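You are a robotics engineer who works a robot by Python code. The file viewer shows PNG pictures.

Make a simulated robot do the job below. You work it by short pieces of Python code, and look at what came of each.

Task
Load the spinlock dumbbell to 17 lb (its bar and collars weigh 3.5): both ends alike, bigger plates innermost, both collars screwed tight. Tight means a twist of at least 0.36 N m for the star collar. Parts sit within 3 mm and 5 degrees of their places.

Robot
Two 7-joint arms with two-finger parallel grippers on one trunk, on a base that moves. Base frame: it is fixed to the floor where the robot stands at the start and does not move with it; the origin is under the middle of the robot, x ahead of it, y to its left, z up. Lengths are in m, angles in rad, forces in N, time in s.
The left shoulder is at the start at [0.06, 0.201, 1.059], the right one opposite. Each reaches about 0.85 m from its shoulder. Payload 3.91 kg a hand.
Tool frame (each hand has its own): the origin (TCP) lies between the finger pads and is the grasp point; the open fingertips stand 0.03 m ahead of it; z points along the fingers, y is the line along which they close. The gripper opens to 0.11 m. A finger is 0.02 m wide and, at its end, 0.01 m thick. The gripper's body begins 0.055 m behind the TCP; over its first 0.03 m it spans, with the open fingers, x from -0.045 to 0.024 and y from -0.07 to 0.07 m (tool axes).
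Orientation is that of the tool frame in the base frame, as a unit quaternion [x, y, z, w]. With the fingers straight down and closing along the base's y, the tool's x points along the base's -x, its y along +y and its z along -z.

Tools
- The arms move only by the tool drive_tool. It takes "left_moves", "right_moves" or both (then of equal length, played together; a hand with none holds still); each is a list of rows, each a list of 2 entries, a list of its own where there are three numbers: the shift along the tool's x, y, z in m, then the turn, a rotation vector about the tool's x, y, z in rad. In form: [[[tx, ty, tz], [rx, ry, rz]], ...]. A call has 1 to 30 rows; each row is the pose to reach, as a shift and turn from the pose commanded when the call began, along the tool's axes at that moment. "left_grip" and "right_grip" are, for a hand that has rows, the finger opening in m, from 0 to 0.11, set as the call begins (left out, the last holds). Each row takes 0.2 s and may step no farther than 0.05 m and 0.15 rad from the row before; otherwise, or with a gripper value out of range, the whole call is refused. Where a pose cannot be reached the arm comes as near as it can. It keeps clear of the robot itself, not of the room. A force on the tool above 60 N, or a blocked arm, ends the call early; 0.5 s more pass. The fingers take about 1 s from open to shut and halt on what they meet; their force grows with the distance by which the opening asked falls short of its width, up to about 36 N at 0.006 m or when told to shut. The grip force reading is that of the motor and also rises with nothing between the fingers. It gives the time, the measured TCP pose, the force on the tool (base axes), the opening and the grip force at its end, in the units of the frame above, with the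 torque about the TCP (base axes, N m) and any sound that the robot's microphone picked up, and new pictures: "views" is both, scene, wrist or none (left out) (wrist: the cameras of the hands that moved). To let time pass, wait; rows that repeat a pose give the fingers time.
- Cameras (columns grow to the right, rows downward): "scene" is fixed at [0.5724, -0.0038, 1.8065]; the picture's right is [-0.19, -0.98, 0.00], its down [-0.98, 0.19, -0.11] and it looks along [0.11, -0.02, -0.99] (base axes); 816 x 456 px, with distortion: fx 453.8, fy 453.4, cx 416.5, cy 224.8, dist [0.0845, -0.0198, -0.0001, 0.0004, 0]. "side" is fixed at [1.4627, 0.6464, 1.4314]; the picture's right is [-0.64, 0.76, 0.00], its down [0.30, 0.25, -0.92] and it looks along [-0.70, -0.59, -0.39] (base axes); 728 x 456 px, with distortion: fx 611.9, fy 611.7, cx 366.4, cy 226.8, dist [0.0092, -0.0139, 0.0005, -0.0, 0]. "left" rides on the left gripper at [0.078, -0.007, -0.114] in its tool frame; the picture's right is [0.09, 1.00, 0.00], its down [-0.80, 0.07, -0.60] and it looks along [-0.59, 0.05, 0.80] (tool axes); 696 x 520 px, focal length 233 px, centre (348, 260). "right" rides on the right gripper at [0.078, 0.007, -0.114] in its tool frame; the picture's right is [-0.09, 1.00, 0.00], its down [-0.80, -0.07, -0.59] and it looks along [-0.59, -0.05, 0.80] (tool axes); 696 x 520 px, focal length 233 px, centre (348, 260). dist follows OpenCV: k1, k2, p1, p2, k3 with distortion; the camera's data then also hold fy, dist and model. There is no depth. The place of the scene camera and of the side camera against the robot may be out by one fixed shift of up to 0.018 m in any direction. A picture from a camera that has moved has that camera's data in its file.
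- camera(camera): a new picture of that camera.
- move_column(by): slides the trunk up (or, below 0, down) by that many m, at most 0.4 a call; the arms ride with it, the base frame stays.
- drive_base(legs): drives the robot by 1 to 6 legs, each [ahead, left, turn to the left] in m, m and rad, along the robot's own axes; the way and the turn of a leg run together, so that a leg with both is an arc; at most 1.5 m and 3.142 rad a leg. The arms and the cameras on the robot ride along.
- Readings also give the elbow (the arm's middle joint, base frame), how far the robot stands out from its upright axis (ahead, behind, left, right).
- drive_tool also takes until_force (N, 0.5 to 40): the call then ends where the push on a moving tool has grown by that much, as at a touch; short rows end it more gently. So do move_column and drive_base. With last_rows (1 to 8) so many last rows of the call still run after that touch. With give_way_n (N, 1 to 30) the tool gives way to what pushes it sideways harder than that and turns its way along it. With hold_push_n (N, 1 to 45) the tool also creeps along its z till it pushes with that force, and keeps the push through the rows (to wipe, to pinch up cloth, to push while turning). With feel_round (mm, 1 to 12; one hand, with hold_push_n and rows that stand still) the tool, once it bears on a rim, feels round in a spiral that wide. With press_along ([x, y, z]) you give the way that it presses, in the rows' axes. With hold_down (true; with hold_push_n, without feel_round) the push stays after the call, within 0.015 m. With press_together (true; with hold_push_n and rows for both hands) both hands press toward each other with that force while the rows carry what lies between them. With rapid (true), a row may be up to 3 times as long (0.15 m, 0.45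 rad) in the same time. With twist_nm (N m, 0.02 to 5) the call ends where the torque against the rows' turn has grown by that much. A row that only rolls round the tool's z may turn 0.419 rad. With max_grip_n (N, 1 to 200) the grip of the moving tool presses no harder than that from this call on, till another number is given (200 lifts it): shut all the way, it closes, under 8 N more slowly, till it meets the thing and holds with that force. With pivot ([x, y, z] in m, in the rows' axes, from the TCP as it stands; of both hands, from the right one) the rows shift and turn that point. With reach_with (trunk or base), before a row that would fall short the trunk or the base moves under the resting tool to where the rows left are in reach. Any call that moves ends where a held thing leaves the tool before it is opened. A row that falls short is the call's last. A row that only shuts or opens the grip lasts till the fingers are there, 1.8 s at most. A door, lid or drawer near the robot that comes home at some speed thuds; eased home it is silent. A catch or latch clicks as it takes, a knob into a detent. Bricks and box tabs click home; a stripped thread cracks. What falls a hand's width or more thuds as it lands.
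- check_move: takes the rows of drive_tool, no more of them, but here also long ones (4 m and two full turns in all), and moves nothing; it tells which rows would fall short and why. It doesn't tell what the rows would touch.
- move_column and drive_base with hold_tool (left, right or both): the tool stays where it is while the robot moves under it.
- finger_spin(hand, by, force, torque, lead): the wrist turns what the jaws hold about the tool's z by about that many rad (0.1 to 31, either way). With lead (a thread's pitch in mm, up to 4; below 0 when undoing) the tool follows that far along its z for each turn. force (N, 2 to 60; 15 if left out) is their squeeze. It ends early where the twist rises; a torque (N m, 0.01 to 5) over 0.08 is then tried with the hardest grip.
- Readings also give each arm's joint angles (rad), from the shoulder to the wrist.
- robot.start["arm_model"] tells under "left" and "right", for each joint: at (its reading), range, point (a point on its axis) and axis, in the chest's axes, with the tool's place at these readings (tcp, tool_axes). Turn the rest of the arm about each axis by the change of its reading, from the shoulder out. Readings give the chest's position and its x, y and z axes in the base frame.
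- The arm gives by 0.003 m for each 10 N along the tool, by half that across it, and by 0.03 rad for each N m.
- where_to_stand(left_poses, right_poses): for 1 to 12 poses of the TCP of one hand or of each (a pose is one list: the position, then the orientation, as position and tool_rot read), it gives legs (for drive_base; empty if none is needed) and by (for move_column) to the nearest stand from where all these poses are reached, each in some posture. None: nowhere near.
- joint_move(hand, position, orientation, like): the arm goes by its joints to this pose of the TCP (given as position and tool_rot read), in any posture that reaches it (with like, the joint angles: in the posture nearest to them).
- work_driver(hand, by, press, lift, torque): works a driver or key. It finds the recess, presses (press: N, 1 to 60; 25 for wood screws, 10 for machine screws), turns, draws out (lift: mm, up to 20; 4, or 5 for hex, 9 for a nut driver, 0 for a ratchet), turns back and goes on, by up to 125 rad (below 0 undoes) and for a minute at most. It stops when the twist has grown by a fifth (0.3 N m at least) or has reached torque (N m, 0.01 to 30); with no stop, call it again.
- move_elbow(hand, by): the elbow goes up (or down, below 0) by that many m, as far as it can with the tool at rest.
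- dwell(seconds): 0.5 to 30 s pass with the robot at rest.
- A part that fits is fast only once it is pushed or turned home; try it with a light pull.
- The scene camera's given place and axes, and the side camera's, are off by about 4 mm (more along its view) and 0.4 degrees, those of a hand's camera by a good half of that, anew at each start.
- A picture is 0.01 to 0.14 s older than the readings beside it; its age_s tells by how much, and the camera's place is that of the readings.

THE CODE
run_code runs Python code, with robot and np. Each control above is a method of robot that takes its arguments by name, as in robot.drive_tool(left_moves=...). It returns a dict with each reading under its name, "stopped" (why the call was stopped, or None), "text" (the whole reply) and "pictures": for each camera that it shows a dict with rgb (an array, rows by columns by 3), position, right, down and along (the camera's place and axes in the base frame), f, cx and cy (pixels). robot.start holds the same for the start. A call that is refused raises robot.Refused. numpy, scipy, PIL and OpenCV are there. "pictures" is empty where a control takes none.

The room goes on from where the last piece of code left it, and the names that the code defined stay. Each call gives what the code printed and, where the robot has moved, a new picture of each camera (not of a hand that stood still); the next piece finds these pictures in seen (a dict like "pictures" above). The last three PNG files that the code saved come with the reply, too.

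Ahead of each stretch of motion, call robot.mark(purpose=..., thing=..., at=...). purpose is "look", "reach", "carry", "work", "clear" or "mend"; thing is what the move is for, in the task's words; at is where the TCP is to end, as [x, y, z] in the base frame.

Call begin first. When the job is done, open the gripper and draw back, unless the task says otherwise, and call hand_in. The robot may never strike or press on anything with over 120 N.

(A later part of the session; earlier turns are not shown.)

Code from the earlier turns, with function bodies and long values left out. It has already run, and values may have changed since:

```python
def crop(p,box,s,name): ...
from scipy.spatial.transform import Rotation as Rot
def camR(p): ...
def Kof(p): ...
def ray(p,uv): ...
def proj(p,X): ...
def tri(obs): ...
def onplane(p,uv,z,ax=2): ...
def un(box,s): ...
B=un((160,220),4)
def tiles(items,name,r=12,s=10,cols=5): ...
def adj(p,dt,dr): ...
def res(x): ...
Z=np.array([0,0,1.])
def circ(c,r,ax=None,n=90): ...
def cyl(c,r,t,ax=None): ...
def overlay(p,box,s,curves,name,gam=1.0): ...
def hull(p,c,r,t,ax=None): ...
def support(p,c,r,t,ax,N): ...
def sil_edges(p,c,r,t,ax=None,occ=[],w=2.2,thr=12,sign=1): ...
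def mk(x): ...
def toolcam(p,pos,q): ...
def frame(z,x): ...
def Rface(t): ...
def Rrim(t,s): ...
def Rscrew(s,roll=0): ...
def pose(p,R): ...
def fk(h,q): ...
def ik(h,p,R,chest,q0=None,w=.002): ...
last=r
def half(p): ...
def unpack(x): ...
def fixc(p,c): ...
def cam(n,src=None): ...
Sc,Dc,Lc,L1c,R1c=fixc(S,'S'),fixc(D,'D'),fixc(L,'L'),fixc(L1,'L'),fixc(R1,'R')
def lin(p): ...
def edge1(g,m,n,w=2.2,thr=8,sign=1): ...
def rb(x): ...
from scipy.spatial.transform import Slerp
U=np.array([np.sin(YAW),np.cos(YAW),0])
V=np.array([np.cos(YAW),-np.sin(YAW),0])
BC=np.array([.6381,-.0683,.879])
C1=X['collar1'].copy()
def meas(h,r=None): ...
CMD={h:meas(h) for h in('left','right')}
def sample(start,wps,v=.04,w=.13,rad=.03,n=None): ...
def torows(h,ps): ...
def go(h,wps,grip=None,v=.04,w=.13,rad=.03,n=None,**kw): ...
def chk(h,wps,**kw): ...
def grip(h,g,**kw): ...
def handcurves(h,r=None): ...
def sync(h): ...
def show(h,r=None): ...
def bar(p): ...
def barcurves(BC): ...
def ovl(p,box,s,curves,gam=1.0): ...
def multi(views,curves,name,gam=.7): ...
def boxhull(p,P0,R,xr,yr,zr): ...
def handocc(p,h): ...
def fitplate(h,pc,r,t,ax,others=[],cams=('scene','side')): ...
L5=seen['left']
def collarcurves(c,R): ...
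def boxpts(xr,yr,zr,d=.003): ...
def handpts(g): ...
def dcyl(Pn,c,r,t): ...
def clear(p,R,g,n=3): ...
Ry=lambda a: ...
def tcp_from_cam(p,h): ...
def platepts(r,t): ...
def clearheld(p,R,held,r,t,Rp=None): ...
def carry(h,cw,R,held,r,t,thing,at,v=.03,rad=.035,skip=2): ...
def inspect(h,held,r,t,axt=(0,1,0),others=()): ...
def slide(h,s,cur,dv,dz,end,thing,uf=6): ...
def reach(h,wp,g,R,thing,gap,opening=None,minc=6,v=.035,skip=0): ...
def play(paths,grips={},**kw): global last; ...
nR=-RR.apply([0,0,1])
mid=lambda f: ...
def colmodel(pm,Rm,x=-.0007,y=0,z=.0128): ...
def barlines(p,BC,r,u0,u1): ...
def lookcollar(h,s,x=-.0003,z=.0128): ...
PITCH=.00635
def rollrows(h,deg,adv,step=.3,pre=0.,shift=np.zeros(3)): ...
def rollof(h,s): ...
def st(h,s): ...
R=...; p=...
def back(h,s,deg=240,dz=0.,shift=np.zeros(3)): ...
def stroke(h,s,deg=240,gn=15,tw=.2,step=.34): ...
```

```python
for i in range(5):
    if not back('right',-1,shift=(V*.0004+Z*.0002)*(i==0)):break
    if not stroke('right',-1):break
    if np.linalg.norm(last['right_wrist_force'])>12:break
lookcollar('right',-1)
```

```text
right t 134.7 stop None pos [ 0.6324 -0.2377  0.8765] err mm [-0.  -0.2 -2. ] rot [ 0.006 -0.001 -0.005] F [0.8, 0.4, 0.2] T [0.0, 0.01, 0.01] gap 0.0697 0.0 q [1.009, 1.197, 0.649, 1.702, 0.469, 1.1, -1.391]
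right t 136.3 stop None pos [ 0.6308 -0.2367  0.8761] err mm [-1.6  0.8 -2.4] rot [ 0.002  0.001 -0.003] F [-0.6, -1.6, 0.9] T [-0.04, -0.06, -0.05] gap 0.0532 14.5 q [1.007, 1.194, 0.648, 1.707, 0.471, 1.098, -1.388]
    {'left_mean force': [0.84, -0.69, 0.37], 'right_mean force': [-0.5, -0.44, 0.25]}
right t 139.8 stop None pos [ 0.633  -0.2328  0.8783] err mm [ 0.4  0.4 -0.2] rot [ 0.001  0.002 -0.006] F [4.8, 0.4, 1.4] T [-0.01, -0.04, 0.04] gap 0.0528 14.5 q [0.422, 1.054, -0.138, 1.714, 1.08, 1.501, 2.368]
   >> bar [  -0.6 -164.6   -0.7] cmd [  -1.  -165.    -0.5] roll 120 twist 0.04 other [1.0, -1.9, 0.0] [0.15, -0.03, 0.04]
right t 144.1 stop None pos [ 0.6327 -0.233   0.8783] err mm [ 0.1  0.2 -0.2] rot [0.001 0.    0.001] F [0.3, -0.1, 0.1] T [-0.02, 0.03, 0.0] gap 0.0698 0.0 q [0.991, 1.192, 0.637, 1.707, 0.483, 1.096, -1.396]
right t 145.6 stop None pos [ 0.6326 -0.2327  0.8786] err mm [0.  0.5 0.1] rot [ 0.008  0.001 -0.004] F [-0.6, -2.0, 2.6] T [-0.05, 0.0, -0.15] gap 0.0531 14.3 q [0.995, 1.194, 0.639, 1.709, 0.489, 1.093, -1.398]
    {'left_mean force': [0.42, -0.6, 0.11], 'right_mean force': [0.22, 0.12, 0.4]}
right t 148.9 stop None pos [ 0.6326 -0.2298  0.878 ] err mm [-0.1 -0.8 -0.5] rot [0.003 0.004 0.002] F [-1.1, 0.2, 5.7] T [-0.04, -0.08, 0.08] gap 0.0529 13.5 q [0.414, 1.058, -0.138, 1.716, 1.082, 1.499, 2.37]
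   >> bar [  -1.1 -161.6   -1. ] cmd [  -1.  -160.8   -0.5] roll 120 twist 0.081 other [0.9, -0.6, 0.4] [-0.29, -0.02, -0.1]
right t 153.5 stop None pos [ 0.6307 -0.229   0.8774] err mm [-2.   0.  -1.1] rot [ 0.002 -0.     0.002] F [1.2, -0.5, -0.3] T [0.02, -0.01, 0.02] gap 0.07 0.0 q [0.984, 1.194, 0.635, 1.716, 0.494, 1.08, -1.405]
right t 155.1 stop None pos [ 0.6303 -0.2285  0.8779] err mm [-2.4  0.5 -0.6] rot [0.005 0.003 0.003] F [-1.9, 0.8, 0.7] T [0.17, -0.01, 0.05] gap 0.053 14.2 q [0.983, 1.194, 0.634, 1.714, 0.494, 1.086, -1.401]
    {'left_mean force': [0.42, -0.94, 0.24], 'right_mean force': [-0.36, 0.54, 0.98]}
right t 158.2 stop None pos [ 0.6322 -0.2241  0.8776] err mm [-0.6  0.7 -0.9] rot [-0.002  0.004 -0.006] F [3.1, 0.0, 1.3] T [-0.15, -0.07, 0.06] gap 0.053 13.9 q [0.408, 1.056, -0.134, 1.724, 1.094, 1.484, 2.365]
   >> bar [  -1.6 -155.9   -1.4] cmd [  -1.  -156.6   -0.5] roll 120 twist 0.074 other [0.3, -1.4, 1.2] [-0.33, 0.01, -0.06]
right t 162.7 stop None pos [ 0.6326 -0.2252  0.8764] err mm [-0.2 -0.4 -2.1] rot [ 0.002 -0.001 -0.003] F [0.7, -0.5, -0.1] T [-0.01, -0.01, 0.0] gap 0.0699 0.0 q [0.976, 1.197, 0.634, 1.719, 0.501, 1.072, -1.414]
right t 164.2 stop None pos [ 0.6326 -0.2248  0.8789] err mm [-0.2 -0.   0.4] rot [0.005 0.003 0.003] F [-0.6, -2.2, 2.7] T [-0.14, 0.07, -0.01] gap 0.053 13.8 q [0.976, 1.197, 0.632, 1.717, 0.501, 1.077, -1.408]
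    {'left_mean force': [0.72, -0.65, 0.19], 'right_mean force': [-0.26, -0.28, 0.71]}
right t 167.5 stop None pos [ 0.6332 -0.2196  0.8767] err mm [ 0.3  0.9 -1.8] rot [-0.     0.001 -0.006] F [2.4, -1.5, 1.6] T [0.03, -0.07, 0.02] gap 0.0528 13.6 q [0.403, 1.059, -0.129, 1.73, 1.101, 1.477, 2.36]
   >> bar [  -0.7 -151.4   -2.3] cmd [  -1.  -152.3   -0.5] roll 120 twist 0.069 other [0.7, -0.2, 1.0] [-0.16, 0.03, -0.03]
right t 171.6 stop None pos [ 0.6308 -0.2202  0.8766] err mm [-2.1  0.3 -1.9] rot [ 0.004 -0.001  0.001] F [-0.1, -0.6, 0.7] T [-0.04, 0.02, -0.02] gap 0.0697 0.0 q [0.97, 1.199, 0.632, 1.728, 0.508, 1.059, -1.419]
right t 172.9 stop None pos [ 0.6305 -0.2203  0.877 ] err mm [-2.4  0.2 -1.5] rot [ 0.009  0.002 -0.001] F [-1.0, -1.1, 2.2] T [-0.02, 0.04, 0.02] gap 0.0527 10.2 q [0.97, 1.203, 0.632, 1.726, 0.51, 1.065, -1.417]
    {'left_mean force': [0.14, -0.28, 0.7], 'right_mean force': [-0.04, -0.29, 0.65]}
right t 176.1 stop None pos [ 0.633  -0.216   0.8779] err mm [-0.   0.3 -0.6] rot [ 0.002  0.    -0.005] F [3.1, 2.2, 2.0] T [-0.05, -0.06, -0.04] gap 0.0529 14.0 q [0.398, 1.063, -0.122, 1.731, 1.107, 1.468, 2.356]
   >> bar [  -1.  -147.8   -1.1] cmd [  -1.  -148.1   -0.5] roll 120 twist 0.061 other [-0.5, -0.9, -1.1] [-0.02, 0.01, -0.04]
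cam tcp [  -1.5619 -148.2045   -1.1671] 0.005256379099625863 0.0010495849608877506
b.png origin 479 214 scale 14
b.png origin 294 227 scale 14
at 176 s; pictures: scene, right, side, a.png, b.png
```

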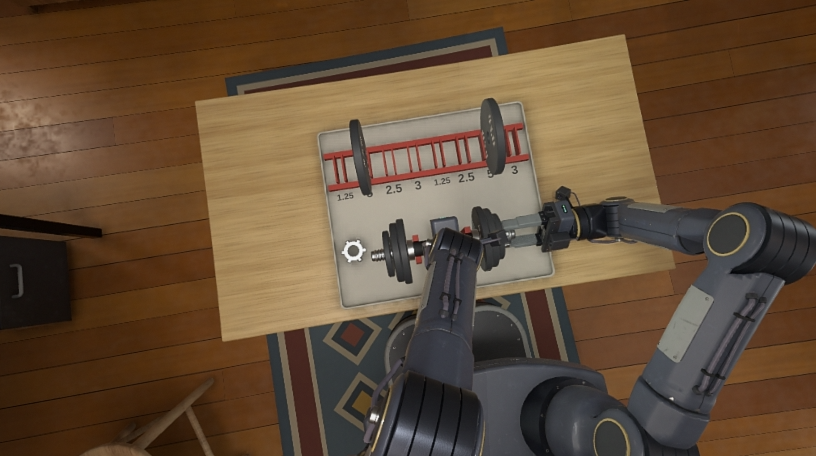

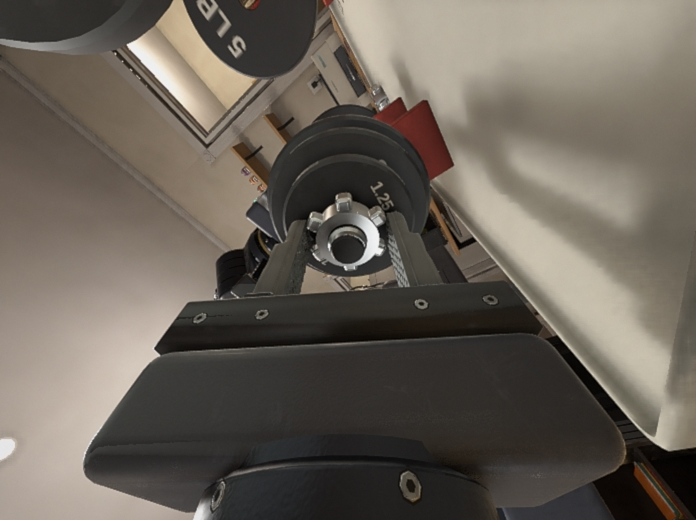

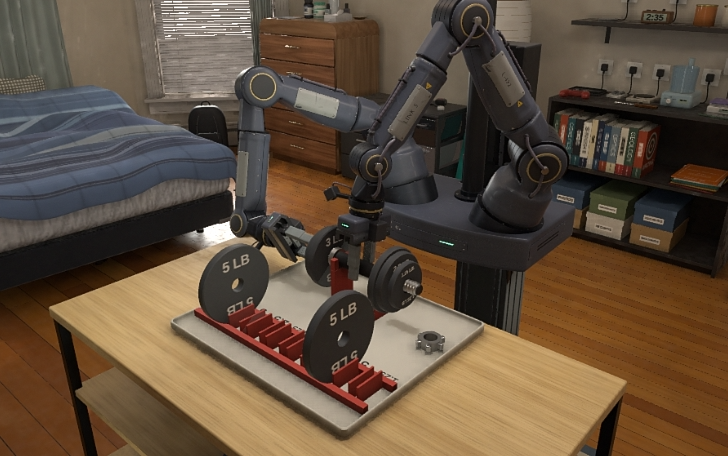

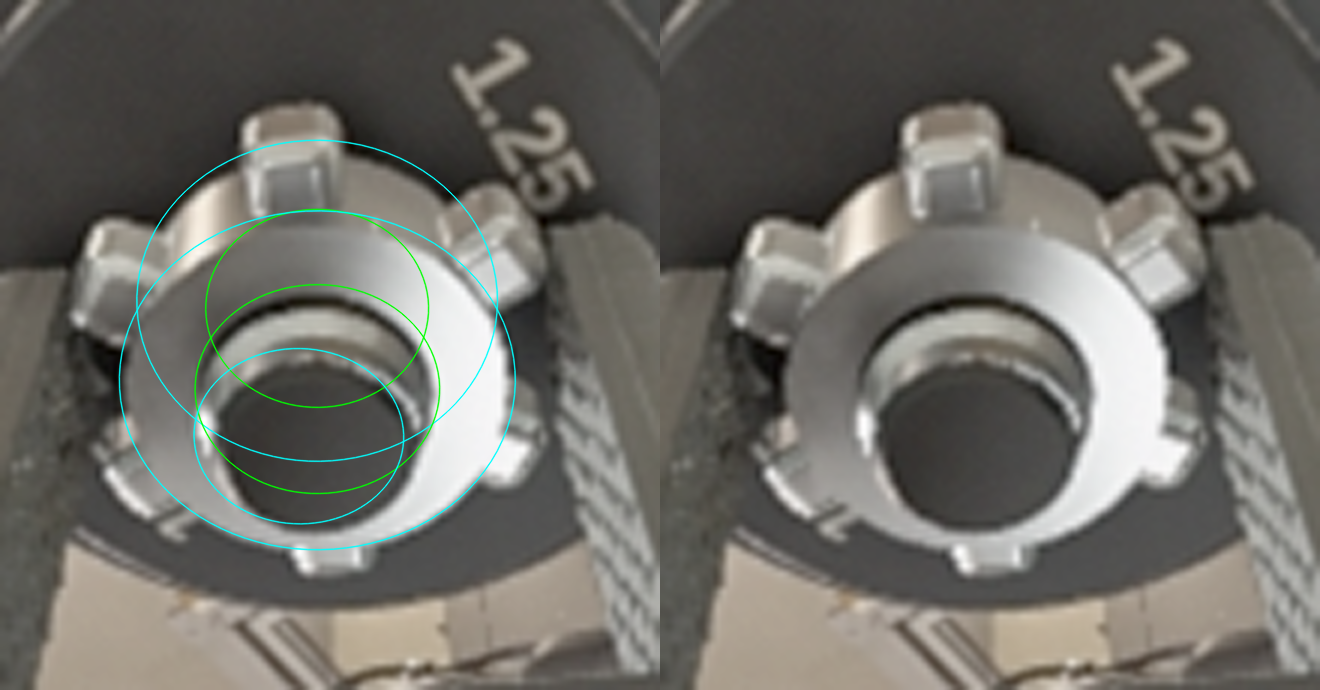

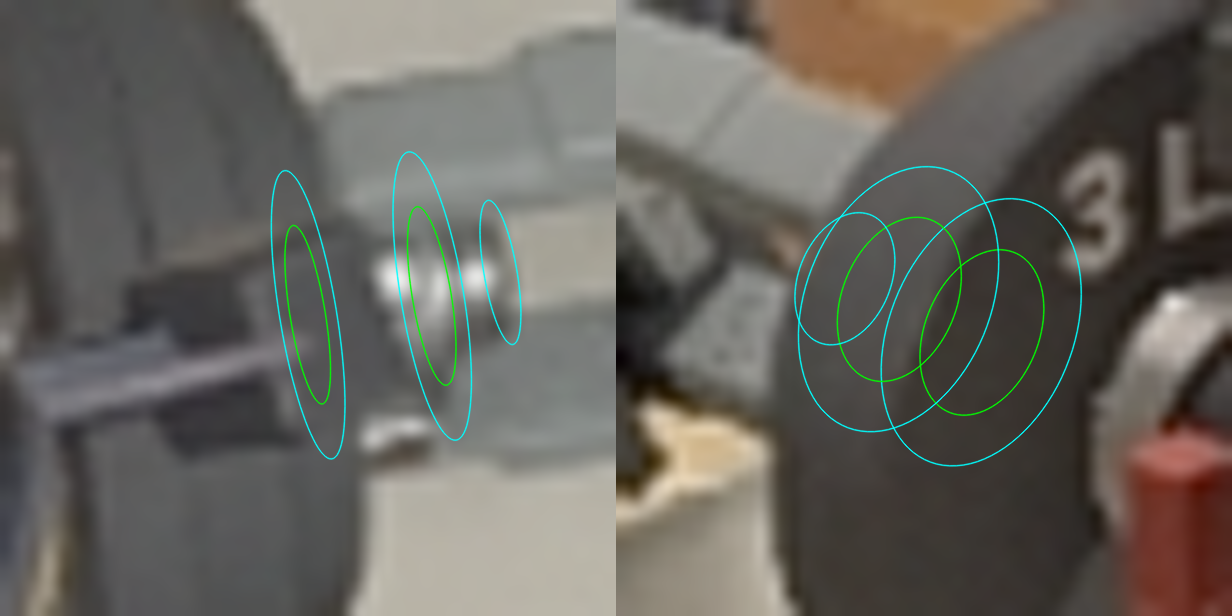

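```python
if back('right',-1,dz=-.001,shift=V*.0003+Z*.0004):
    grip('right',0.0,max_grip_n=30)
    play({'right':rollrows('right',180,PITCH/2,step=.11)},twist_nm=.4);st('right',-1)
print(last['text'])
lookcollar('right',-1)
```

```text
right t 179.4 stop None pos [ 0.6322 -0.2169  0.8767] err mm [-1.1  0.4 -2.2] rot [ 0.002 -0.003 -0.001] F [0.3, 0.5, -0.2] T [-0.01, -0.01, -0.02] gap 0.0699 0.2 q [0.944, 1.189, 0.607, 1.73, 0.541, 1.063, -1.442]
right t 180.6 stop None pos [ 0.6324 -0.2169  0.8779] err mm [-0.9  0.4 -1. ] rot [ 0.003  0.003 -0.001] F [-2.6, 0.4, 2.2] T [-0.06, -0.02, -0.04] gap 0.0527 28.1 q [0.944, 1.189, 0.607, 1.728, 0.541, 1.07, -1.438]
    {'left_mean force': [0.18, -0.35, 0.42], 'right_mean force': [-0.59, -0.26, 1.14]}
right t 185.6 stop stopped in row 23 (right hand): the torque grew by the amount asked; the commanded pose is now the measured one pos [ 0.6326 -0.2169  0.8772] err mm [-0.8 -1.9 -1.7] rot [-0.002  0.001 -0.003] F [-0.4, -1.1, 1.3] T [0.1, 0.53, -0.03] gap 0.0527 27.8 q [0.606, 1.063, 0.154, 1.735, 0.93, 1.295, 0.557]
    {'stopped in row 23 (right hand)': 'the torque grew by the amount asked; the commanded pose is now the measured one'}
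   >> bar [  -1.4 -148.7   -1.8] cmd [  -0.7 -146.8   -0.1] roll 11 twist -0.533 other [-1.5, -0.3, -0.8] [0.07, -0.35, 0.07]
t: 185.6
left_position: [0.6344, -0.0689, 0.8841]
left_tool_rot: [-0.697, 0.714, -0.051, 0.049]
left_wrist_force: [-1.5, -0.3, -0.8]
left_ft_torque: [0.07, -0.35, 0.07]
left_finger_gap: 0.0297
left_grip_force: 36.3
left_joint angles: [-0.855, 0.846, -0.466, 1.885, -0.056, 0.513, 2.094]
left_elbow: [0.4346, 0.0135, 1.335]
right_position: [0.6326, -0.2169, 0.8772]
right_tool_rot: [0.552, 0.443, 0.459, -0.537]
right_wrist_force: [-0.4, -1.1, 1.3]
right_ft_torque: [0.1, 0.53, -0.03]
right_finger_gap: 0.0527
right_grip_force: 27.8
right_joint angles: [0.606, 1.063, 0.154, 1.735, 0.93, 1.295, 0.557]
right_elbow: [0.5117, -0.501, 1.1537]
right joints allow a turn about the tool's z of: [2.618, -4.887]
trunk travel left (down, up): [-0.503, 0.087]
robot x, y, heading: [0.2119, -0.0859, -0.001]
stands out: [0.48, 0.287, 0.298, 0.493]
chest position: [0.2111, -0.0859, 1.0615]
chest axes: [[1.0, 0.0031, -0.0019], [-0.0031, 1.0, 0.0012], [0.0019, -0.0012, 1.0]]
stopped in row 23 (right hand): the torque grew by the amount asked; the commanded pose is now the measured one
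cam tcp [  -1.6824 -147.9321   -0.7787] -0.0016688873926284918 0.0008040612405799119
b.png origin 479 214 scale 14
b.png origin 294 227 scale 14
at 186 s; pictures: scene, right, side, a.png, b.png
```

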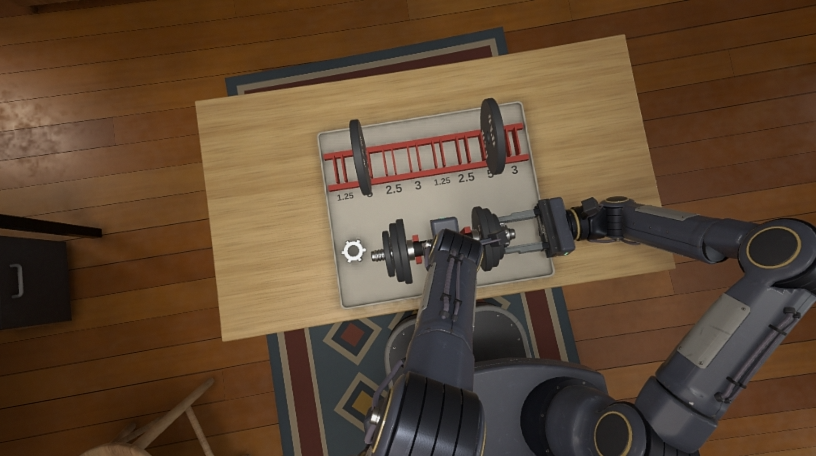

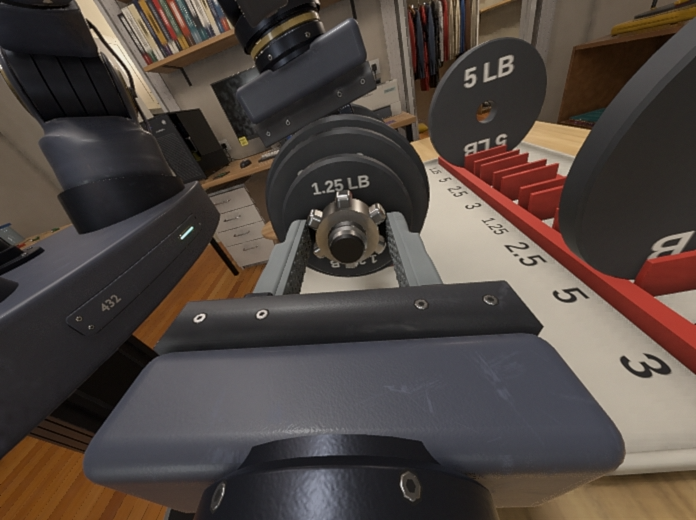

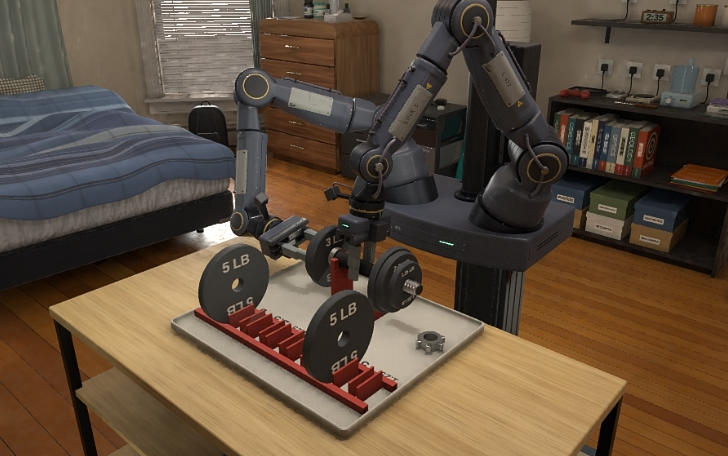

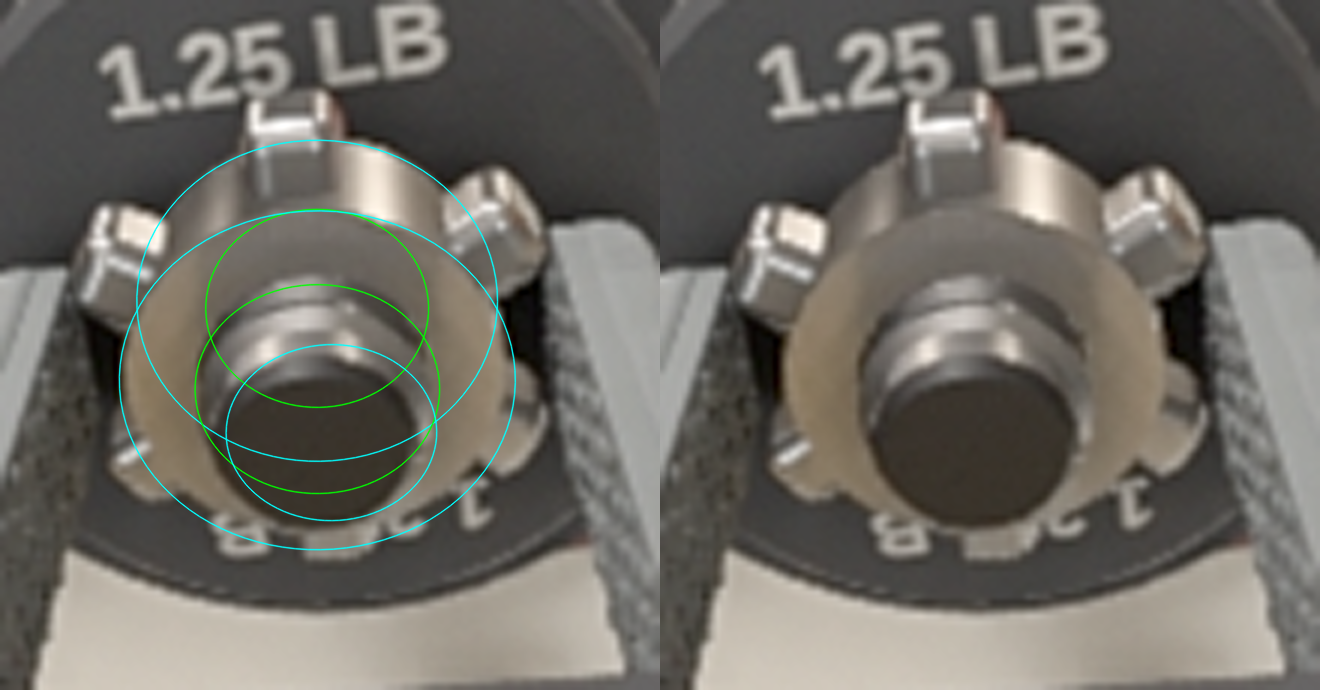

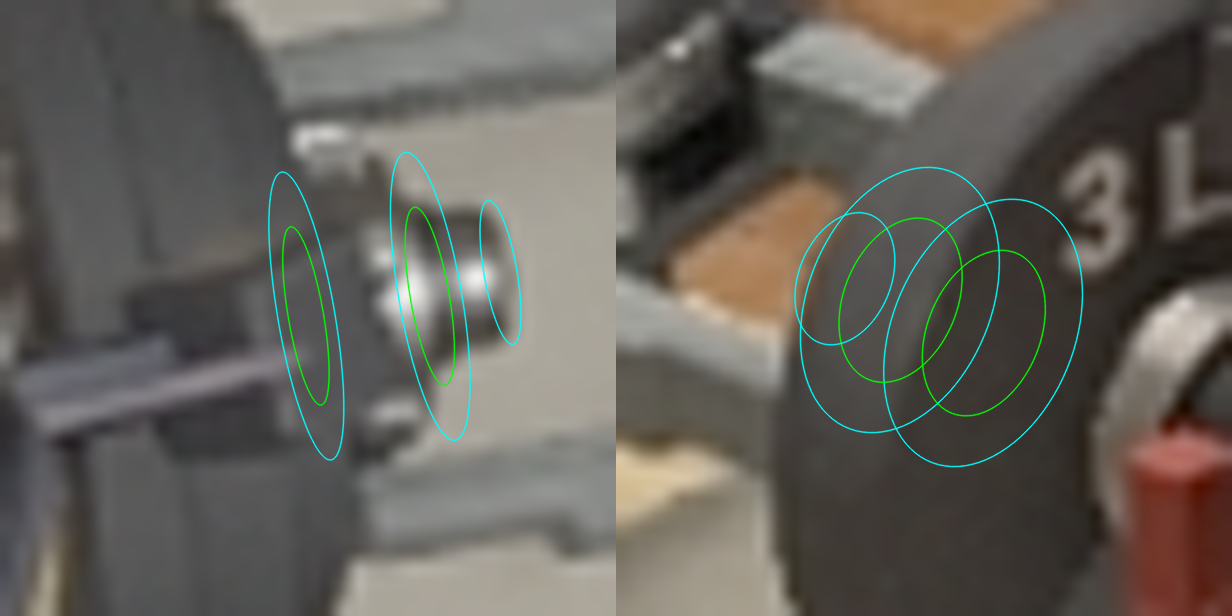

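```python
CMD['right']=meas('right')
def nip(h,s,da):
    p,R=CMD[h];R1=R*Rot.from_rotvec([0,0,da]);play({h:[(p,R*Rot.from_rotvec([0,0,da/2])),(p,R1),(p,R1)]});st(h,s);print('   roll',rollof(h,s));return float(np.array(last[h+'_ft_torque'])@U*s)
for i in range(3):
    if nip('right',-1,.05 if i==0 else .035)>.6:break
```

```text
right t 186.8 stop None pos [ 0.6329 -0.2169  0.8772] err mm [0.3 0.  0. ] rot [-0.001 -0.03   0.002] F [-0.5, -1.8, -0.4] T [0.16, -0.39, 0.05] gap 0.0527 27.8 q [0.602, 1.061, 0.15, 1.737, 0.932, 1.297, 0.576]
   >> bar [  -1.1 -148.7   -1.8] cmd [  -1.4 -148.7   -1.8] roll 12 twist 0.385 other [-0.5, -1.4, -0.5] [-0.2, 0.26, -0.11]
   roll 11.881545648959364
right t 187.5 stop None pos [ 0.634  -0.2149  0.8788] err mm [1.4 2.  1.6] rot [-0.004 -0.041  0.002] F [1.0, -3.1, -1.2] T [0.02, -0.66, -0.06] gap 0.0527 27.8 q [0.599, 1.059, 0.145, 1.737, 0.934, 1.299, 0.595]
   >> bar [  -0.1 -146.7   -0.2] cmd [  -1.4 -148.7   -1.8] roll 13 twist 0.659 other [2.0, -1.2, 0.7] [0.01, 0.55, 0.02]
   roll 13.259206107269607
at 188 s; pictures: scene, side
```

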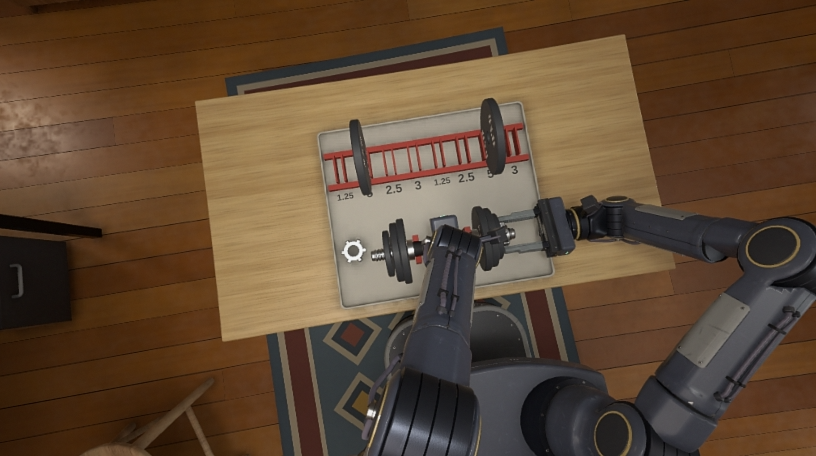

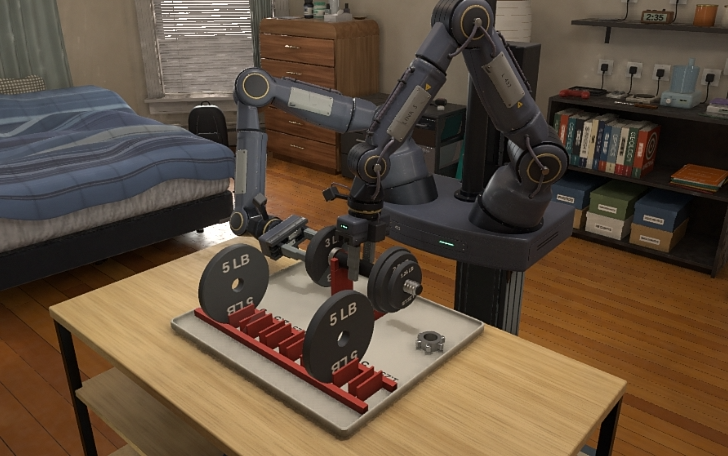

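```python
p,R=CMD['right']
robot.mark(purpose='clear',thing='star collar',at=list(p-U*.07))
play({'right':[(p,R)]*3},{'right':.075})
lc=fixc(L5,'L');Q5=un((70,0),5)
for uv,z in[((1143,270),.789),((1147,270),.797),((1168,270),.797),((1135,100),.789),((1158,100),.797)]:print(z,onplane(lc,Q5(*uv),z))
crop(L5,(235,0,320,100),10,'a.png')
Q3=un((310,230),7)
print([onplane(Dc,B(*uv),.797) for uv in[(1200,478),(1205,484)]])
def handpts(g):
    g=g/2
    cam_=boxpts((-.013,.013),(-.022,.022),(-.026,0));cam_=np.c_[.078+.8*cam_[:,0]-.59*cam_[:,2],cam_[:,1],-.114+.6*cam_[:,0]+.8*cam_[:,2]]
    return {'rail':boxpts((-.02,.02),(-.055,.055),(-.075,-.055)),'house':boxpts((-.024,.024),(-.055,.055),(-.1,-.073)),'box':boxpts((-.045,-.02),(-.017,.017),(-.095,-.058)),
    'wrist':np.vstack([circ([0,0,z],.04,Z,60) for z in np.arange(-.2,-.099,.005)]),'cam':cam_,
    'fing':np.vstack([boxpts((-.01,.01),(s*g,s*(g+.01)),(0,.03)) for s in(1,-1)]+[boxpts((-.01,.01),(s*g,s*(g+.015)),(-.07,0)) for s in(1,-1)])}
for yaw,tl in[(25.4,0),(85.4,0),(85.4,4),(85.4,6),(85.4,8),(-94.6,0),(-94.6,5)]:
    R_=Ry(yaw)*Rot.from_rotvec([0,np.radians(tl)*np.sign(yaw),0]);g_=C1-Z*.009-R_.apply([0,0,.023]);print(yaw,tl,R_.apply([0,0,1]),clear(g_,R_,.068))
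```

```text
right t 188.7 stop None pos [ 0.6327 -0.214   0.8787] err mm [0.1 2.9 1.5] rot [ 0.004 -0.018  0.006] F [-0.7, -0.8, 0.0] T [0.02, 0.0, -0.01] gap 0.0747 0.1 q [0.595, 1.061, 0.143, 1.738, 0.939, 1.302, 0.62]
    {'left_mean force': [1.06, -1.56, 0.18], 'right_mean force': [0.77, -0.81, -1.32]}
0.789 [0.6689 0.1594 0.789 ]
0.797 [0.6673 0.1618 0.797 ]
0.797 [0.667  0.1672 0.797 ]
0.789 [0.6377 0.1609 0.789 ]
0.797 [0.6365 0.1677 0.797 ]
[array([0.6238, 0.1589, 0.797 ]), array([0.6266, 0.1633, 0.797 ])]
25.4 0 [ 0.  0. -1.] [(8.3, 'rail', 'bar'), (9.7, 'house', 'bar'), (12.8, 'house', 'L1')]
85.4 0 [ 0.  0. -1.] [(-4.4, 'cam', 'L25'), (3.3, 'cam', 'L1'), (3.4, 'cam', 'L3')]
85.4 4 [-0.0056 -0.0695 -0.9976] [(5.4, 'cam', 'L25'), (8.5, 'cam', 'L1'), (15.8, 'cam', 'L3')]
85.4 6 [-0.0084 -0.1042 -0.9945] [(11.1, 'cam', 'L1'), (11.1, 'cam', 'L25'), (22.0, 'cam', 'L3')]
85.4 8 [-0.0112 -0.1387 -0.9903] [(14.3, 'cam', 'L1'), (16.7, 'cam', 'L25'), (28.1, 'cam', 'L3')]
-94.6 0 [ 0.  0. -1.] [(-0.1, 'box', 'bar'), (21.5, 'house', 'bar'), (24.9, 'rail', 'bar')]
-94.6 5 [-0.007  -0.0869 -0.9962] [(7.1, 'box', 'bar'), (30.2, 'house', 'bar'), (31.8, 'rail', 'bar')]
at 189 s; pictures: scene, right, side, a.png
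```

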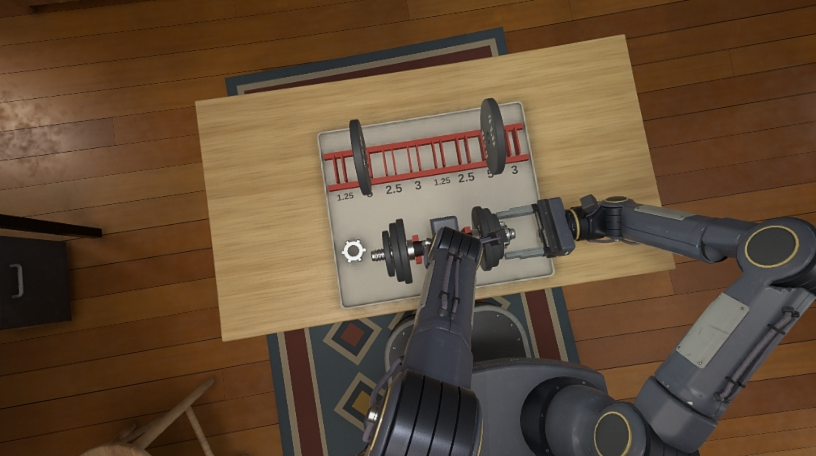

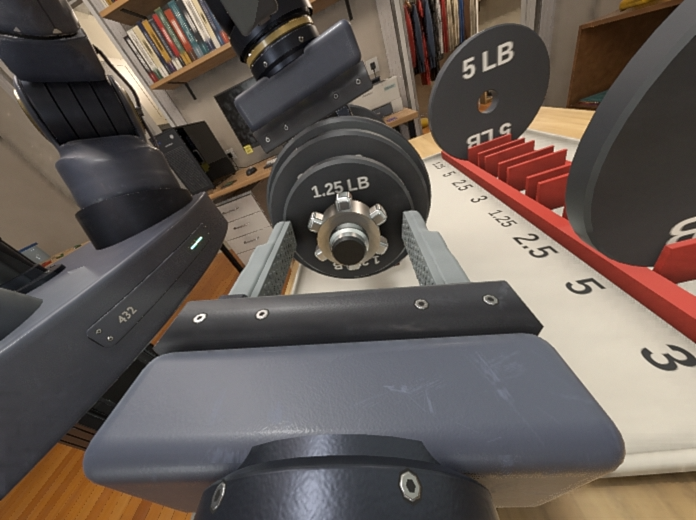

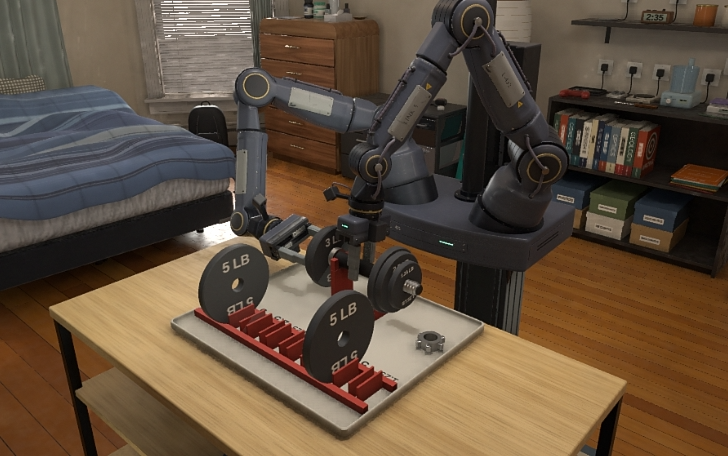

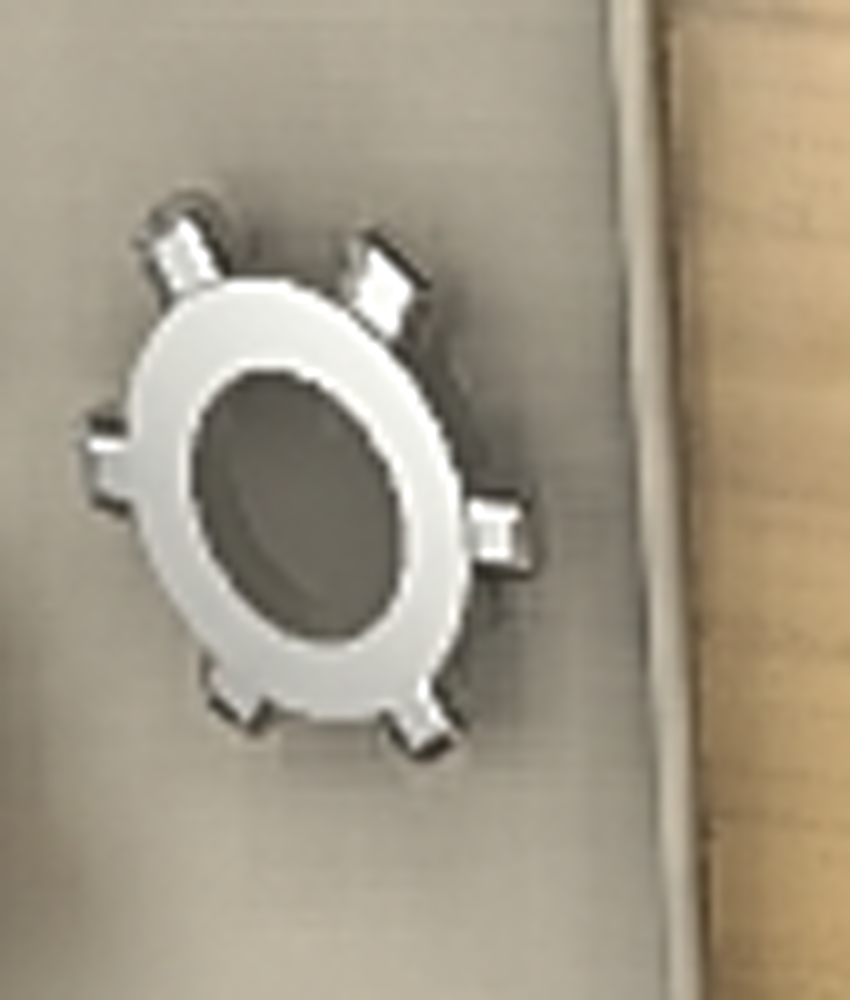

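```python
CMD['right']=tcp_from_cam(seen['right'],'right');print(bar(CMD['right'][0]))
pL,RL=CMD['left'];pR,RRt=CMD['right']
robot.mark(purpose='clear',thing='bar',at=list(pL+nR*.11))
play({'left':[(pL,RL)]*2},{'left':.07})
RC1=Ry(85.4)*Rot.from_rotvec([0,np.radians(5),0]);gC1=C1-Z*.009-RC1.apply([0,0,.0235])-V*.001
pl_=sample(CMD['left'],[(pL+nR*.115,RL),(gC1+Z*.185+U*.005,RC1),(gC1+Z*.045,RC1)],v=.03,rad=.05)
RH=Rrim(8,1);gHR=BC+nR*.006-V*.0008
mid=lambda f:Slerp([0,1],Rot.concatenate([RRt,RH]))(f)
pr=sample(CMD['right'],[(pR-U*.06,RRt),(pR-U*.045+Z*.105,mid(.45)),(gHR+nR*.125-U*.01,RH),(gHR+nR*.05,RH)],v=.03,rad=.035)
pr+=sample(pr[-1],[(gHR,RH)],v=.018)
print(len(pl_),len(pr));pl_+=[pl_[-1]]*(len(pr)-len(pl_))
cl=[clear(*q,.07,1)[0] for q in pl_];cr=[clear(*q,.075,1)[0] for q in pr];print(cl);print(cr)
from scipy.spatial import cKDTree
HP=np.vstack(list(handpts(.07).values()))[::5]
dd=[round(cKDTree(a[0]+a[1].apply(HP)).query(b[0]+b[1].apply(HP))[0].min()*1000) for a,b in zip(pl_,pr)];print(dd)
t=robot.check_move(left_moves=torows('left',pl_),right_moves=torows('right',pr))['text'];print(t)
```

```text
[-0.0016 -0.1459  0.0012]
left t 189.9 stop None pos [ 0.6354 -0.0686  0.8845] err mm [-0.7 -0.4 -0.4] rot [0.    0.011 0.003] F [0.6, -0.3, -0.5] T [0.02, -0.02, -0.03] gap 0.0698 0.0 q [-0.846, 0.846, -0.459, 1.873, -0.052, 0.534, 2.086]
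    {'left_mean force': [0.24, -0.38, -0.79], 'right_mean force': [0.05, -0.2, -0.04]}
17 24
[(19.3, 'fing', 'handle'), (21.4, 'fing', 'handle'), (39.2, 'fing', 'handle'), (58.8, 'fing', 'L3'), (51.4, 'fing', 'L3'), (39.4, 'fing', 'L3'), (32.2, 'fing', 'L3'), (33.0, 'fing', 'L3'), (41.2, 'fing', 'L25'), (57.8, 'fing', 'L25'), (68.1, 'fing', 'L1'), (70.4, 'fing', 'L1'), (56.0, 'fing', 'bar'), (40.2, 'fing', 'bar'), (37.2, 'fing', 'bar'), (38.3, 'fing', 'bar'), (38.9, 'fing', 'bar'), (38.9, 'fing', 'bar'), (38.9, 'fing', 'bar'), (38.9, 'fing', 'bar'), (38.9, 'fing', 'bar'), (38.9, 'fing', 'bar'), (38.9, 'fing', 'bar'), (38.9, 'fing', 'bar')]
[(13.4, 'fing', 'R1'), (23.2, 'fing', 'bar'), (28.8, 'fing', 'bar'), (34.5, 'fing', 'bar'), (38.4, 'fing', 'bar'), (45.5, 'fing', 'bar'), (56.6, 'fing', 'bar'), (62.5, 'fing', 'R1'), (59.5, 'fing', 'R1'), (49.2, 'fing', 'R25'), (37.4, 'fing', 'R25'), (31.3, 'fing', 'R3'), (32.0, 'fing', 'R3'), (40.1, 'fing', 'R3'), (53.5, 'fing', 'R3'), (58.3, 'fing', 'R3'), (54.2, 'fing', 'handle'), (37.1, 'fing', 'handle'), (30.5, 'fing', 'handle'), (27.3, 'fing', 'handle'), (23.1, 'fing', 'handle'), (22.2, 'fing', 'handle'), (22.2, 'fing', 'handle'), (22.2, 'fing', 'handle')]
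[109, 139, 156, 167, 178, 196, 211, 219, 219, 213, 194, 165, 133, 106, 94, 86, 70, 50, 41, 35, 25, 14, 8, 5]
every row is in reach
at 190 s; pictures: scene, left, side
```

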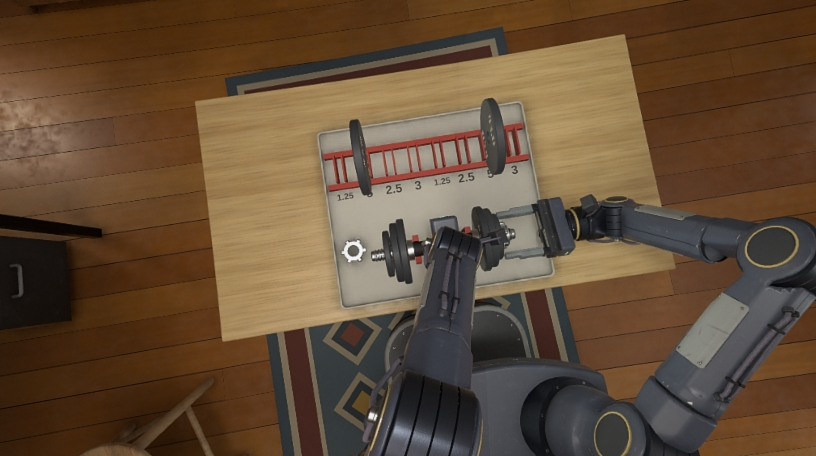

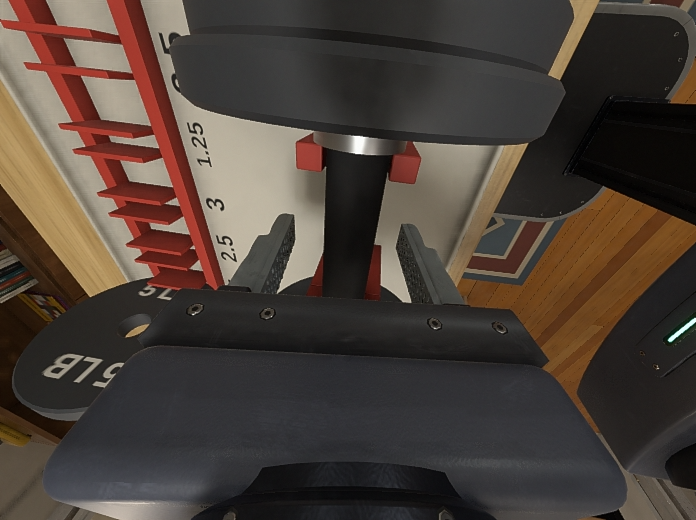

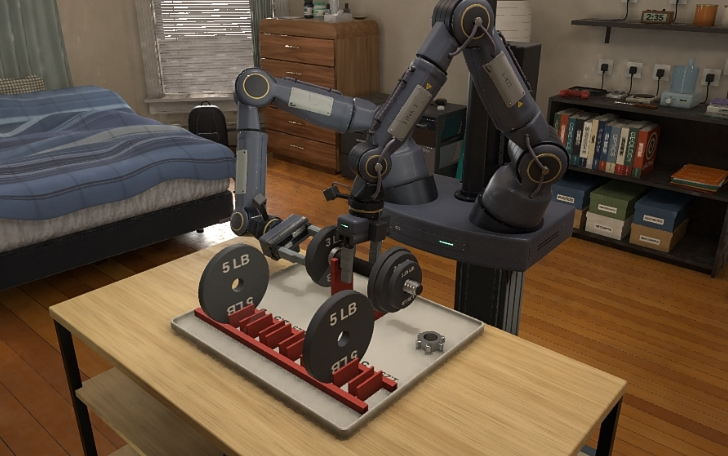

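```python
robot.mark(purpose='reach',thing='star collar',at=list(gC1))
play({'left':pl_[:17]})
Lg=robot.camera(camera='left')['pictures']['left'];print(tcp_from_cam(Lg,'left')[0],CMD['left'][0])
cu=collarcurves(C1,Rot.from_rotvec(Z*np.radians(25.4)))
overlay(half(Lg),(260,150,440,300),7,cu+handcurves('left'),'a.png',.7)
sd=fixc(robot.camera(camera='side')['pictures']['side'],'D')
overlay(sd,(385,270,475,365),10,cu+handcurves('left'),'b.png',.7)
```

```text
left t 193.9 stop None pos [0.663  0.1246 0.8658] err mm [-1.3  1.5 -0.7] rot [-0.001  0.012  0.003] F [-0.9, 0.3, -0.2] T [0.02, 0.01, 0.02] gap 0.0698 0.0 q [-0.307, 0.721, -0.475, 1.833, 0.073, 0.649, 1.374]
[0.6634 0.1229 0.8665] [0.6643 0.1231 0.8665]
at 194 s; pictures: scene, left, side, a.png, b.png
```

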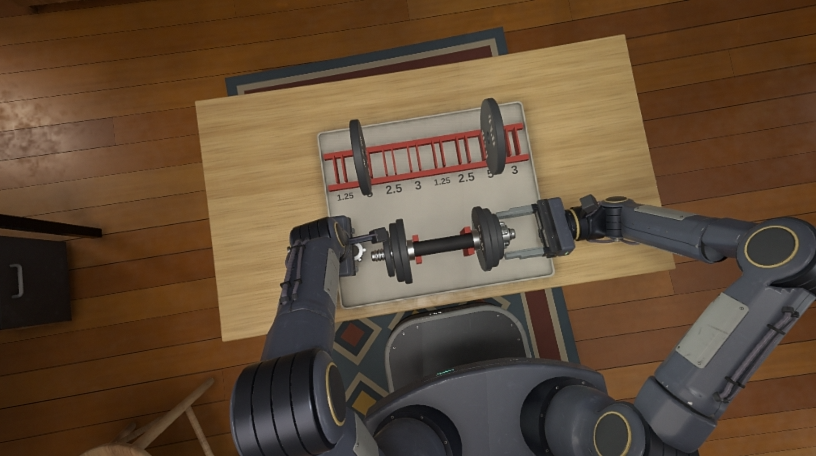

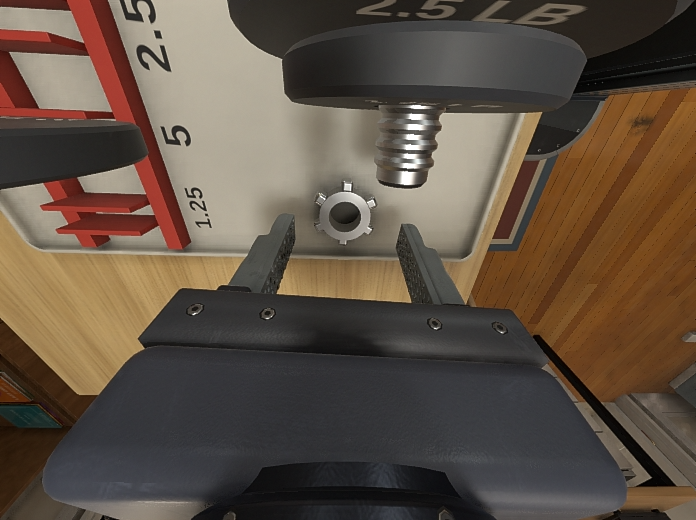

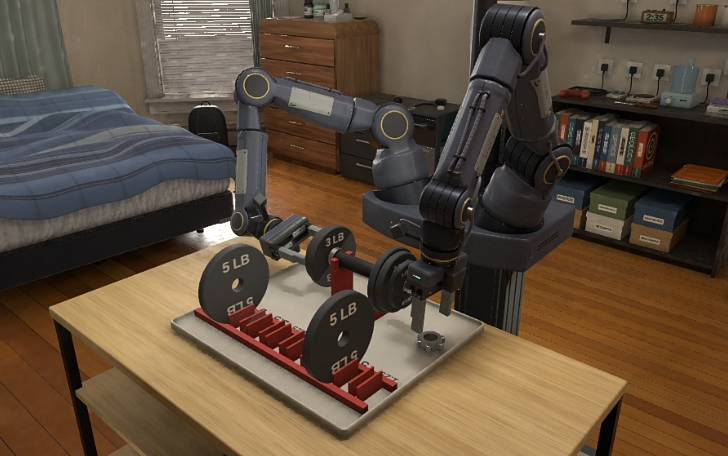

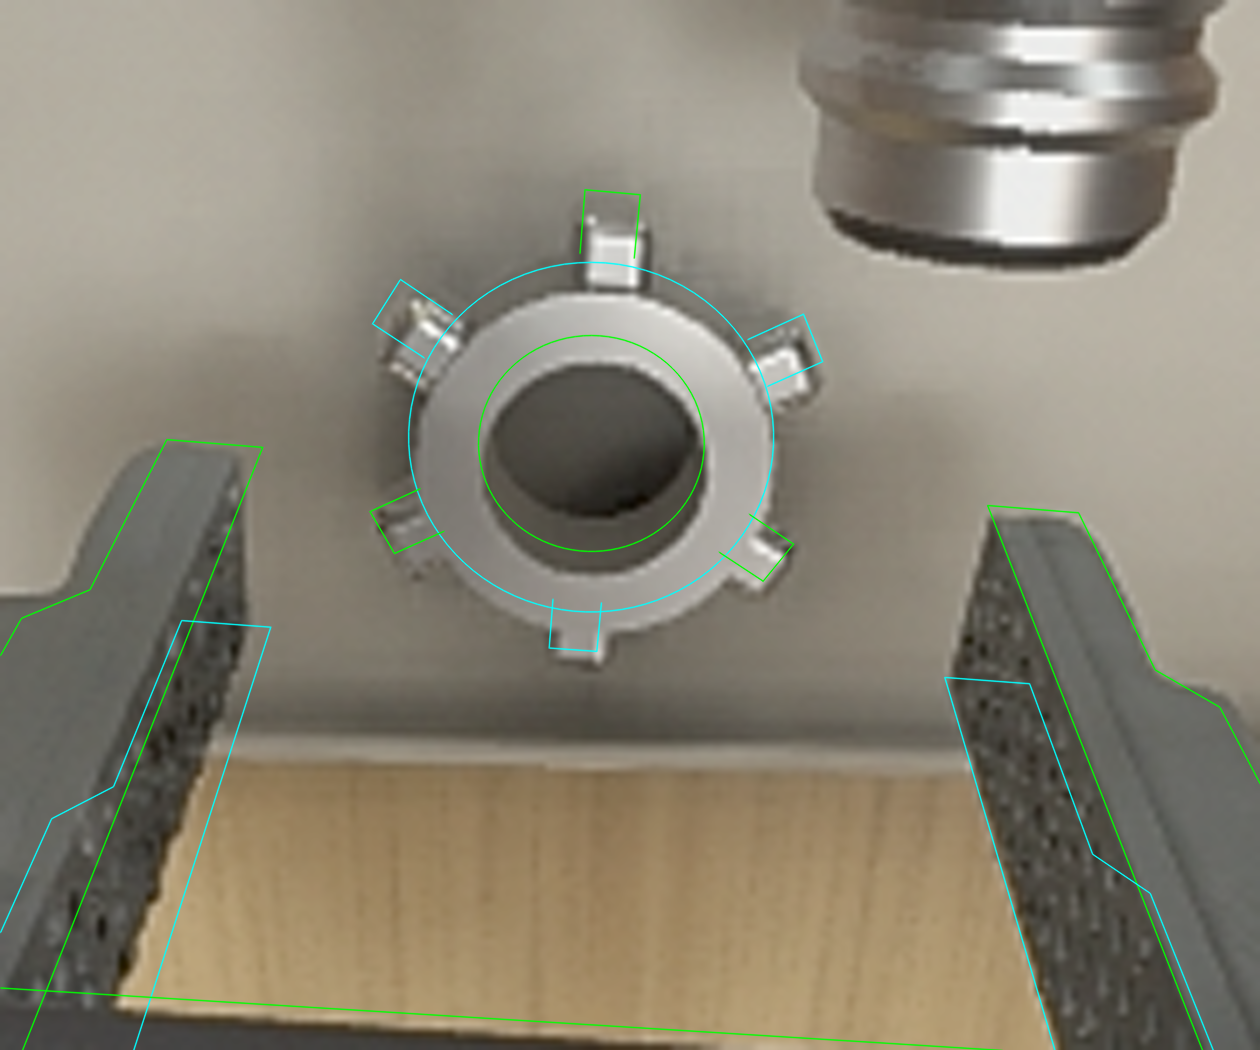

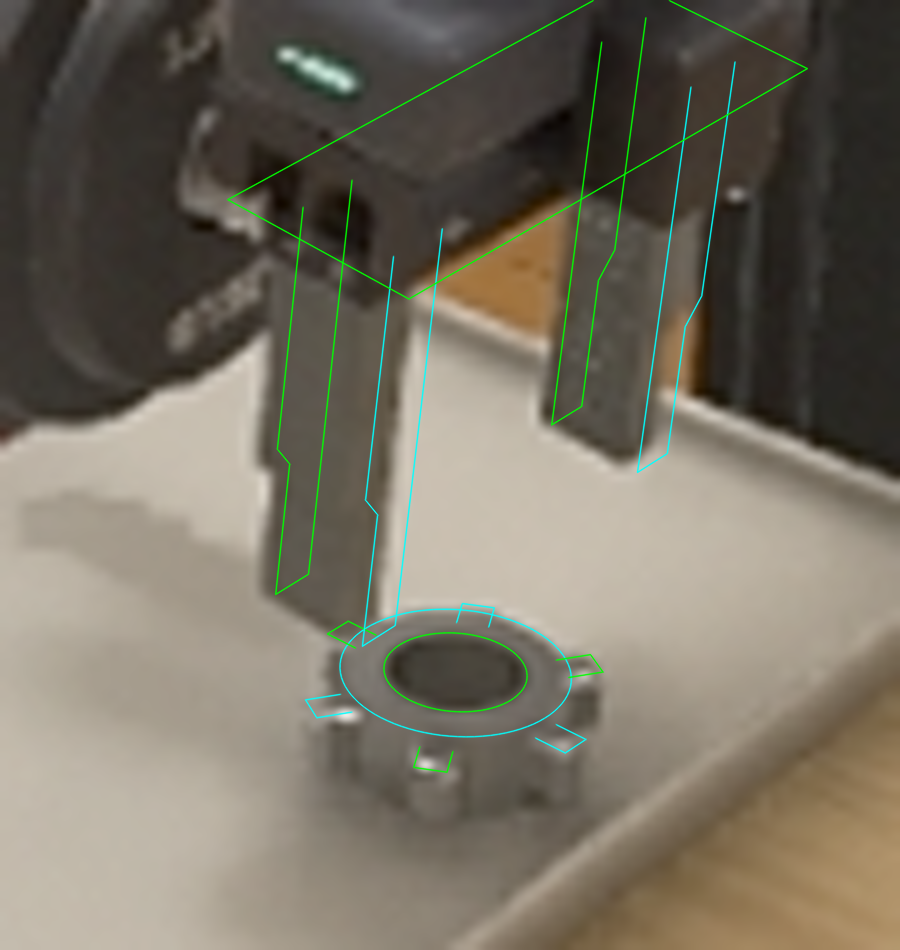

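```python
gC1=gC1+U*.0008+V*.0008
go('left',[(gC1+Z*.035,RC1),(gC1,RC1)],v=.005,until_force=5)
def halfL(p):q=half(p);q['cy']+=2.6;return q
def tcpL():
    Lg=robot.camera(camera='left')['pictures']['left'];return (Lg,*tcp_from_cam(Lg,'left'))
Lg,pm,Rm=tcpL();print(pm,gC1,Rm.inv().apply(C1-Z*.009-pm))
c_=pm+Rm.apply([0,0,.0235])+Z*.009
overlay(halfL(Lg),(270,170,430,300),8,collarcurves(c_,Rot.from_rotvec(Z*np.radians(25.4)))+handcurves('left'),'a.png',.7)
```

```text
left t 196.6 stop None pos [0.6635 0.1224 0.8213] err mm [-1.6 -1.4 -0.2] rot [-0.001  0.012  0.003] F [0.0, 0.7, 0.6] T [0.0, 0.03, -0.03] gap 0.0698 0.1 q [-0.237, 0.827, -0.436, 1.824, 0.105, 0.543, 1.337]
[0.6625 0.1226 0.8208] [0.6651 0.1238 0.8215] [-0.0005 -0.003   0.0227]
at 197 s; pictures: scene, left, side, a.png
```

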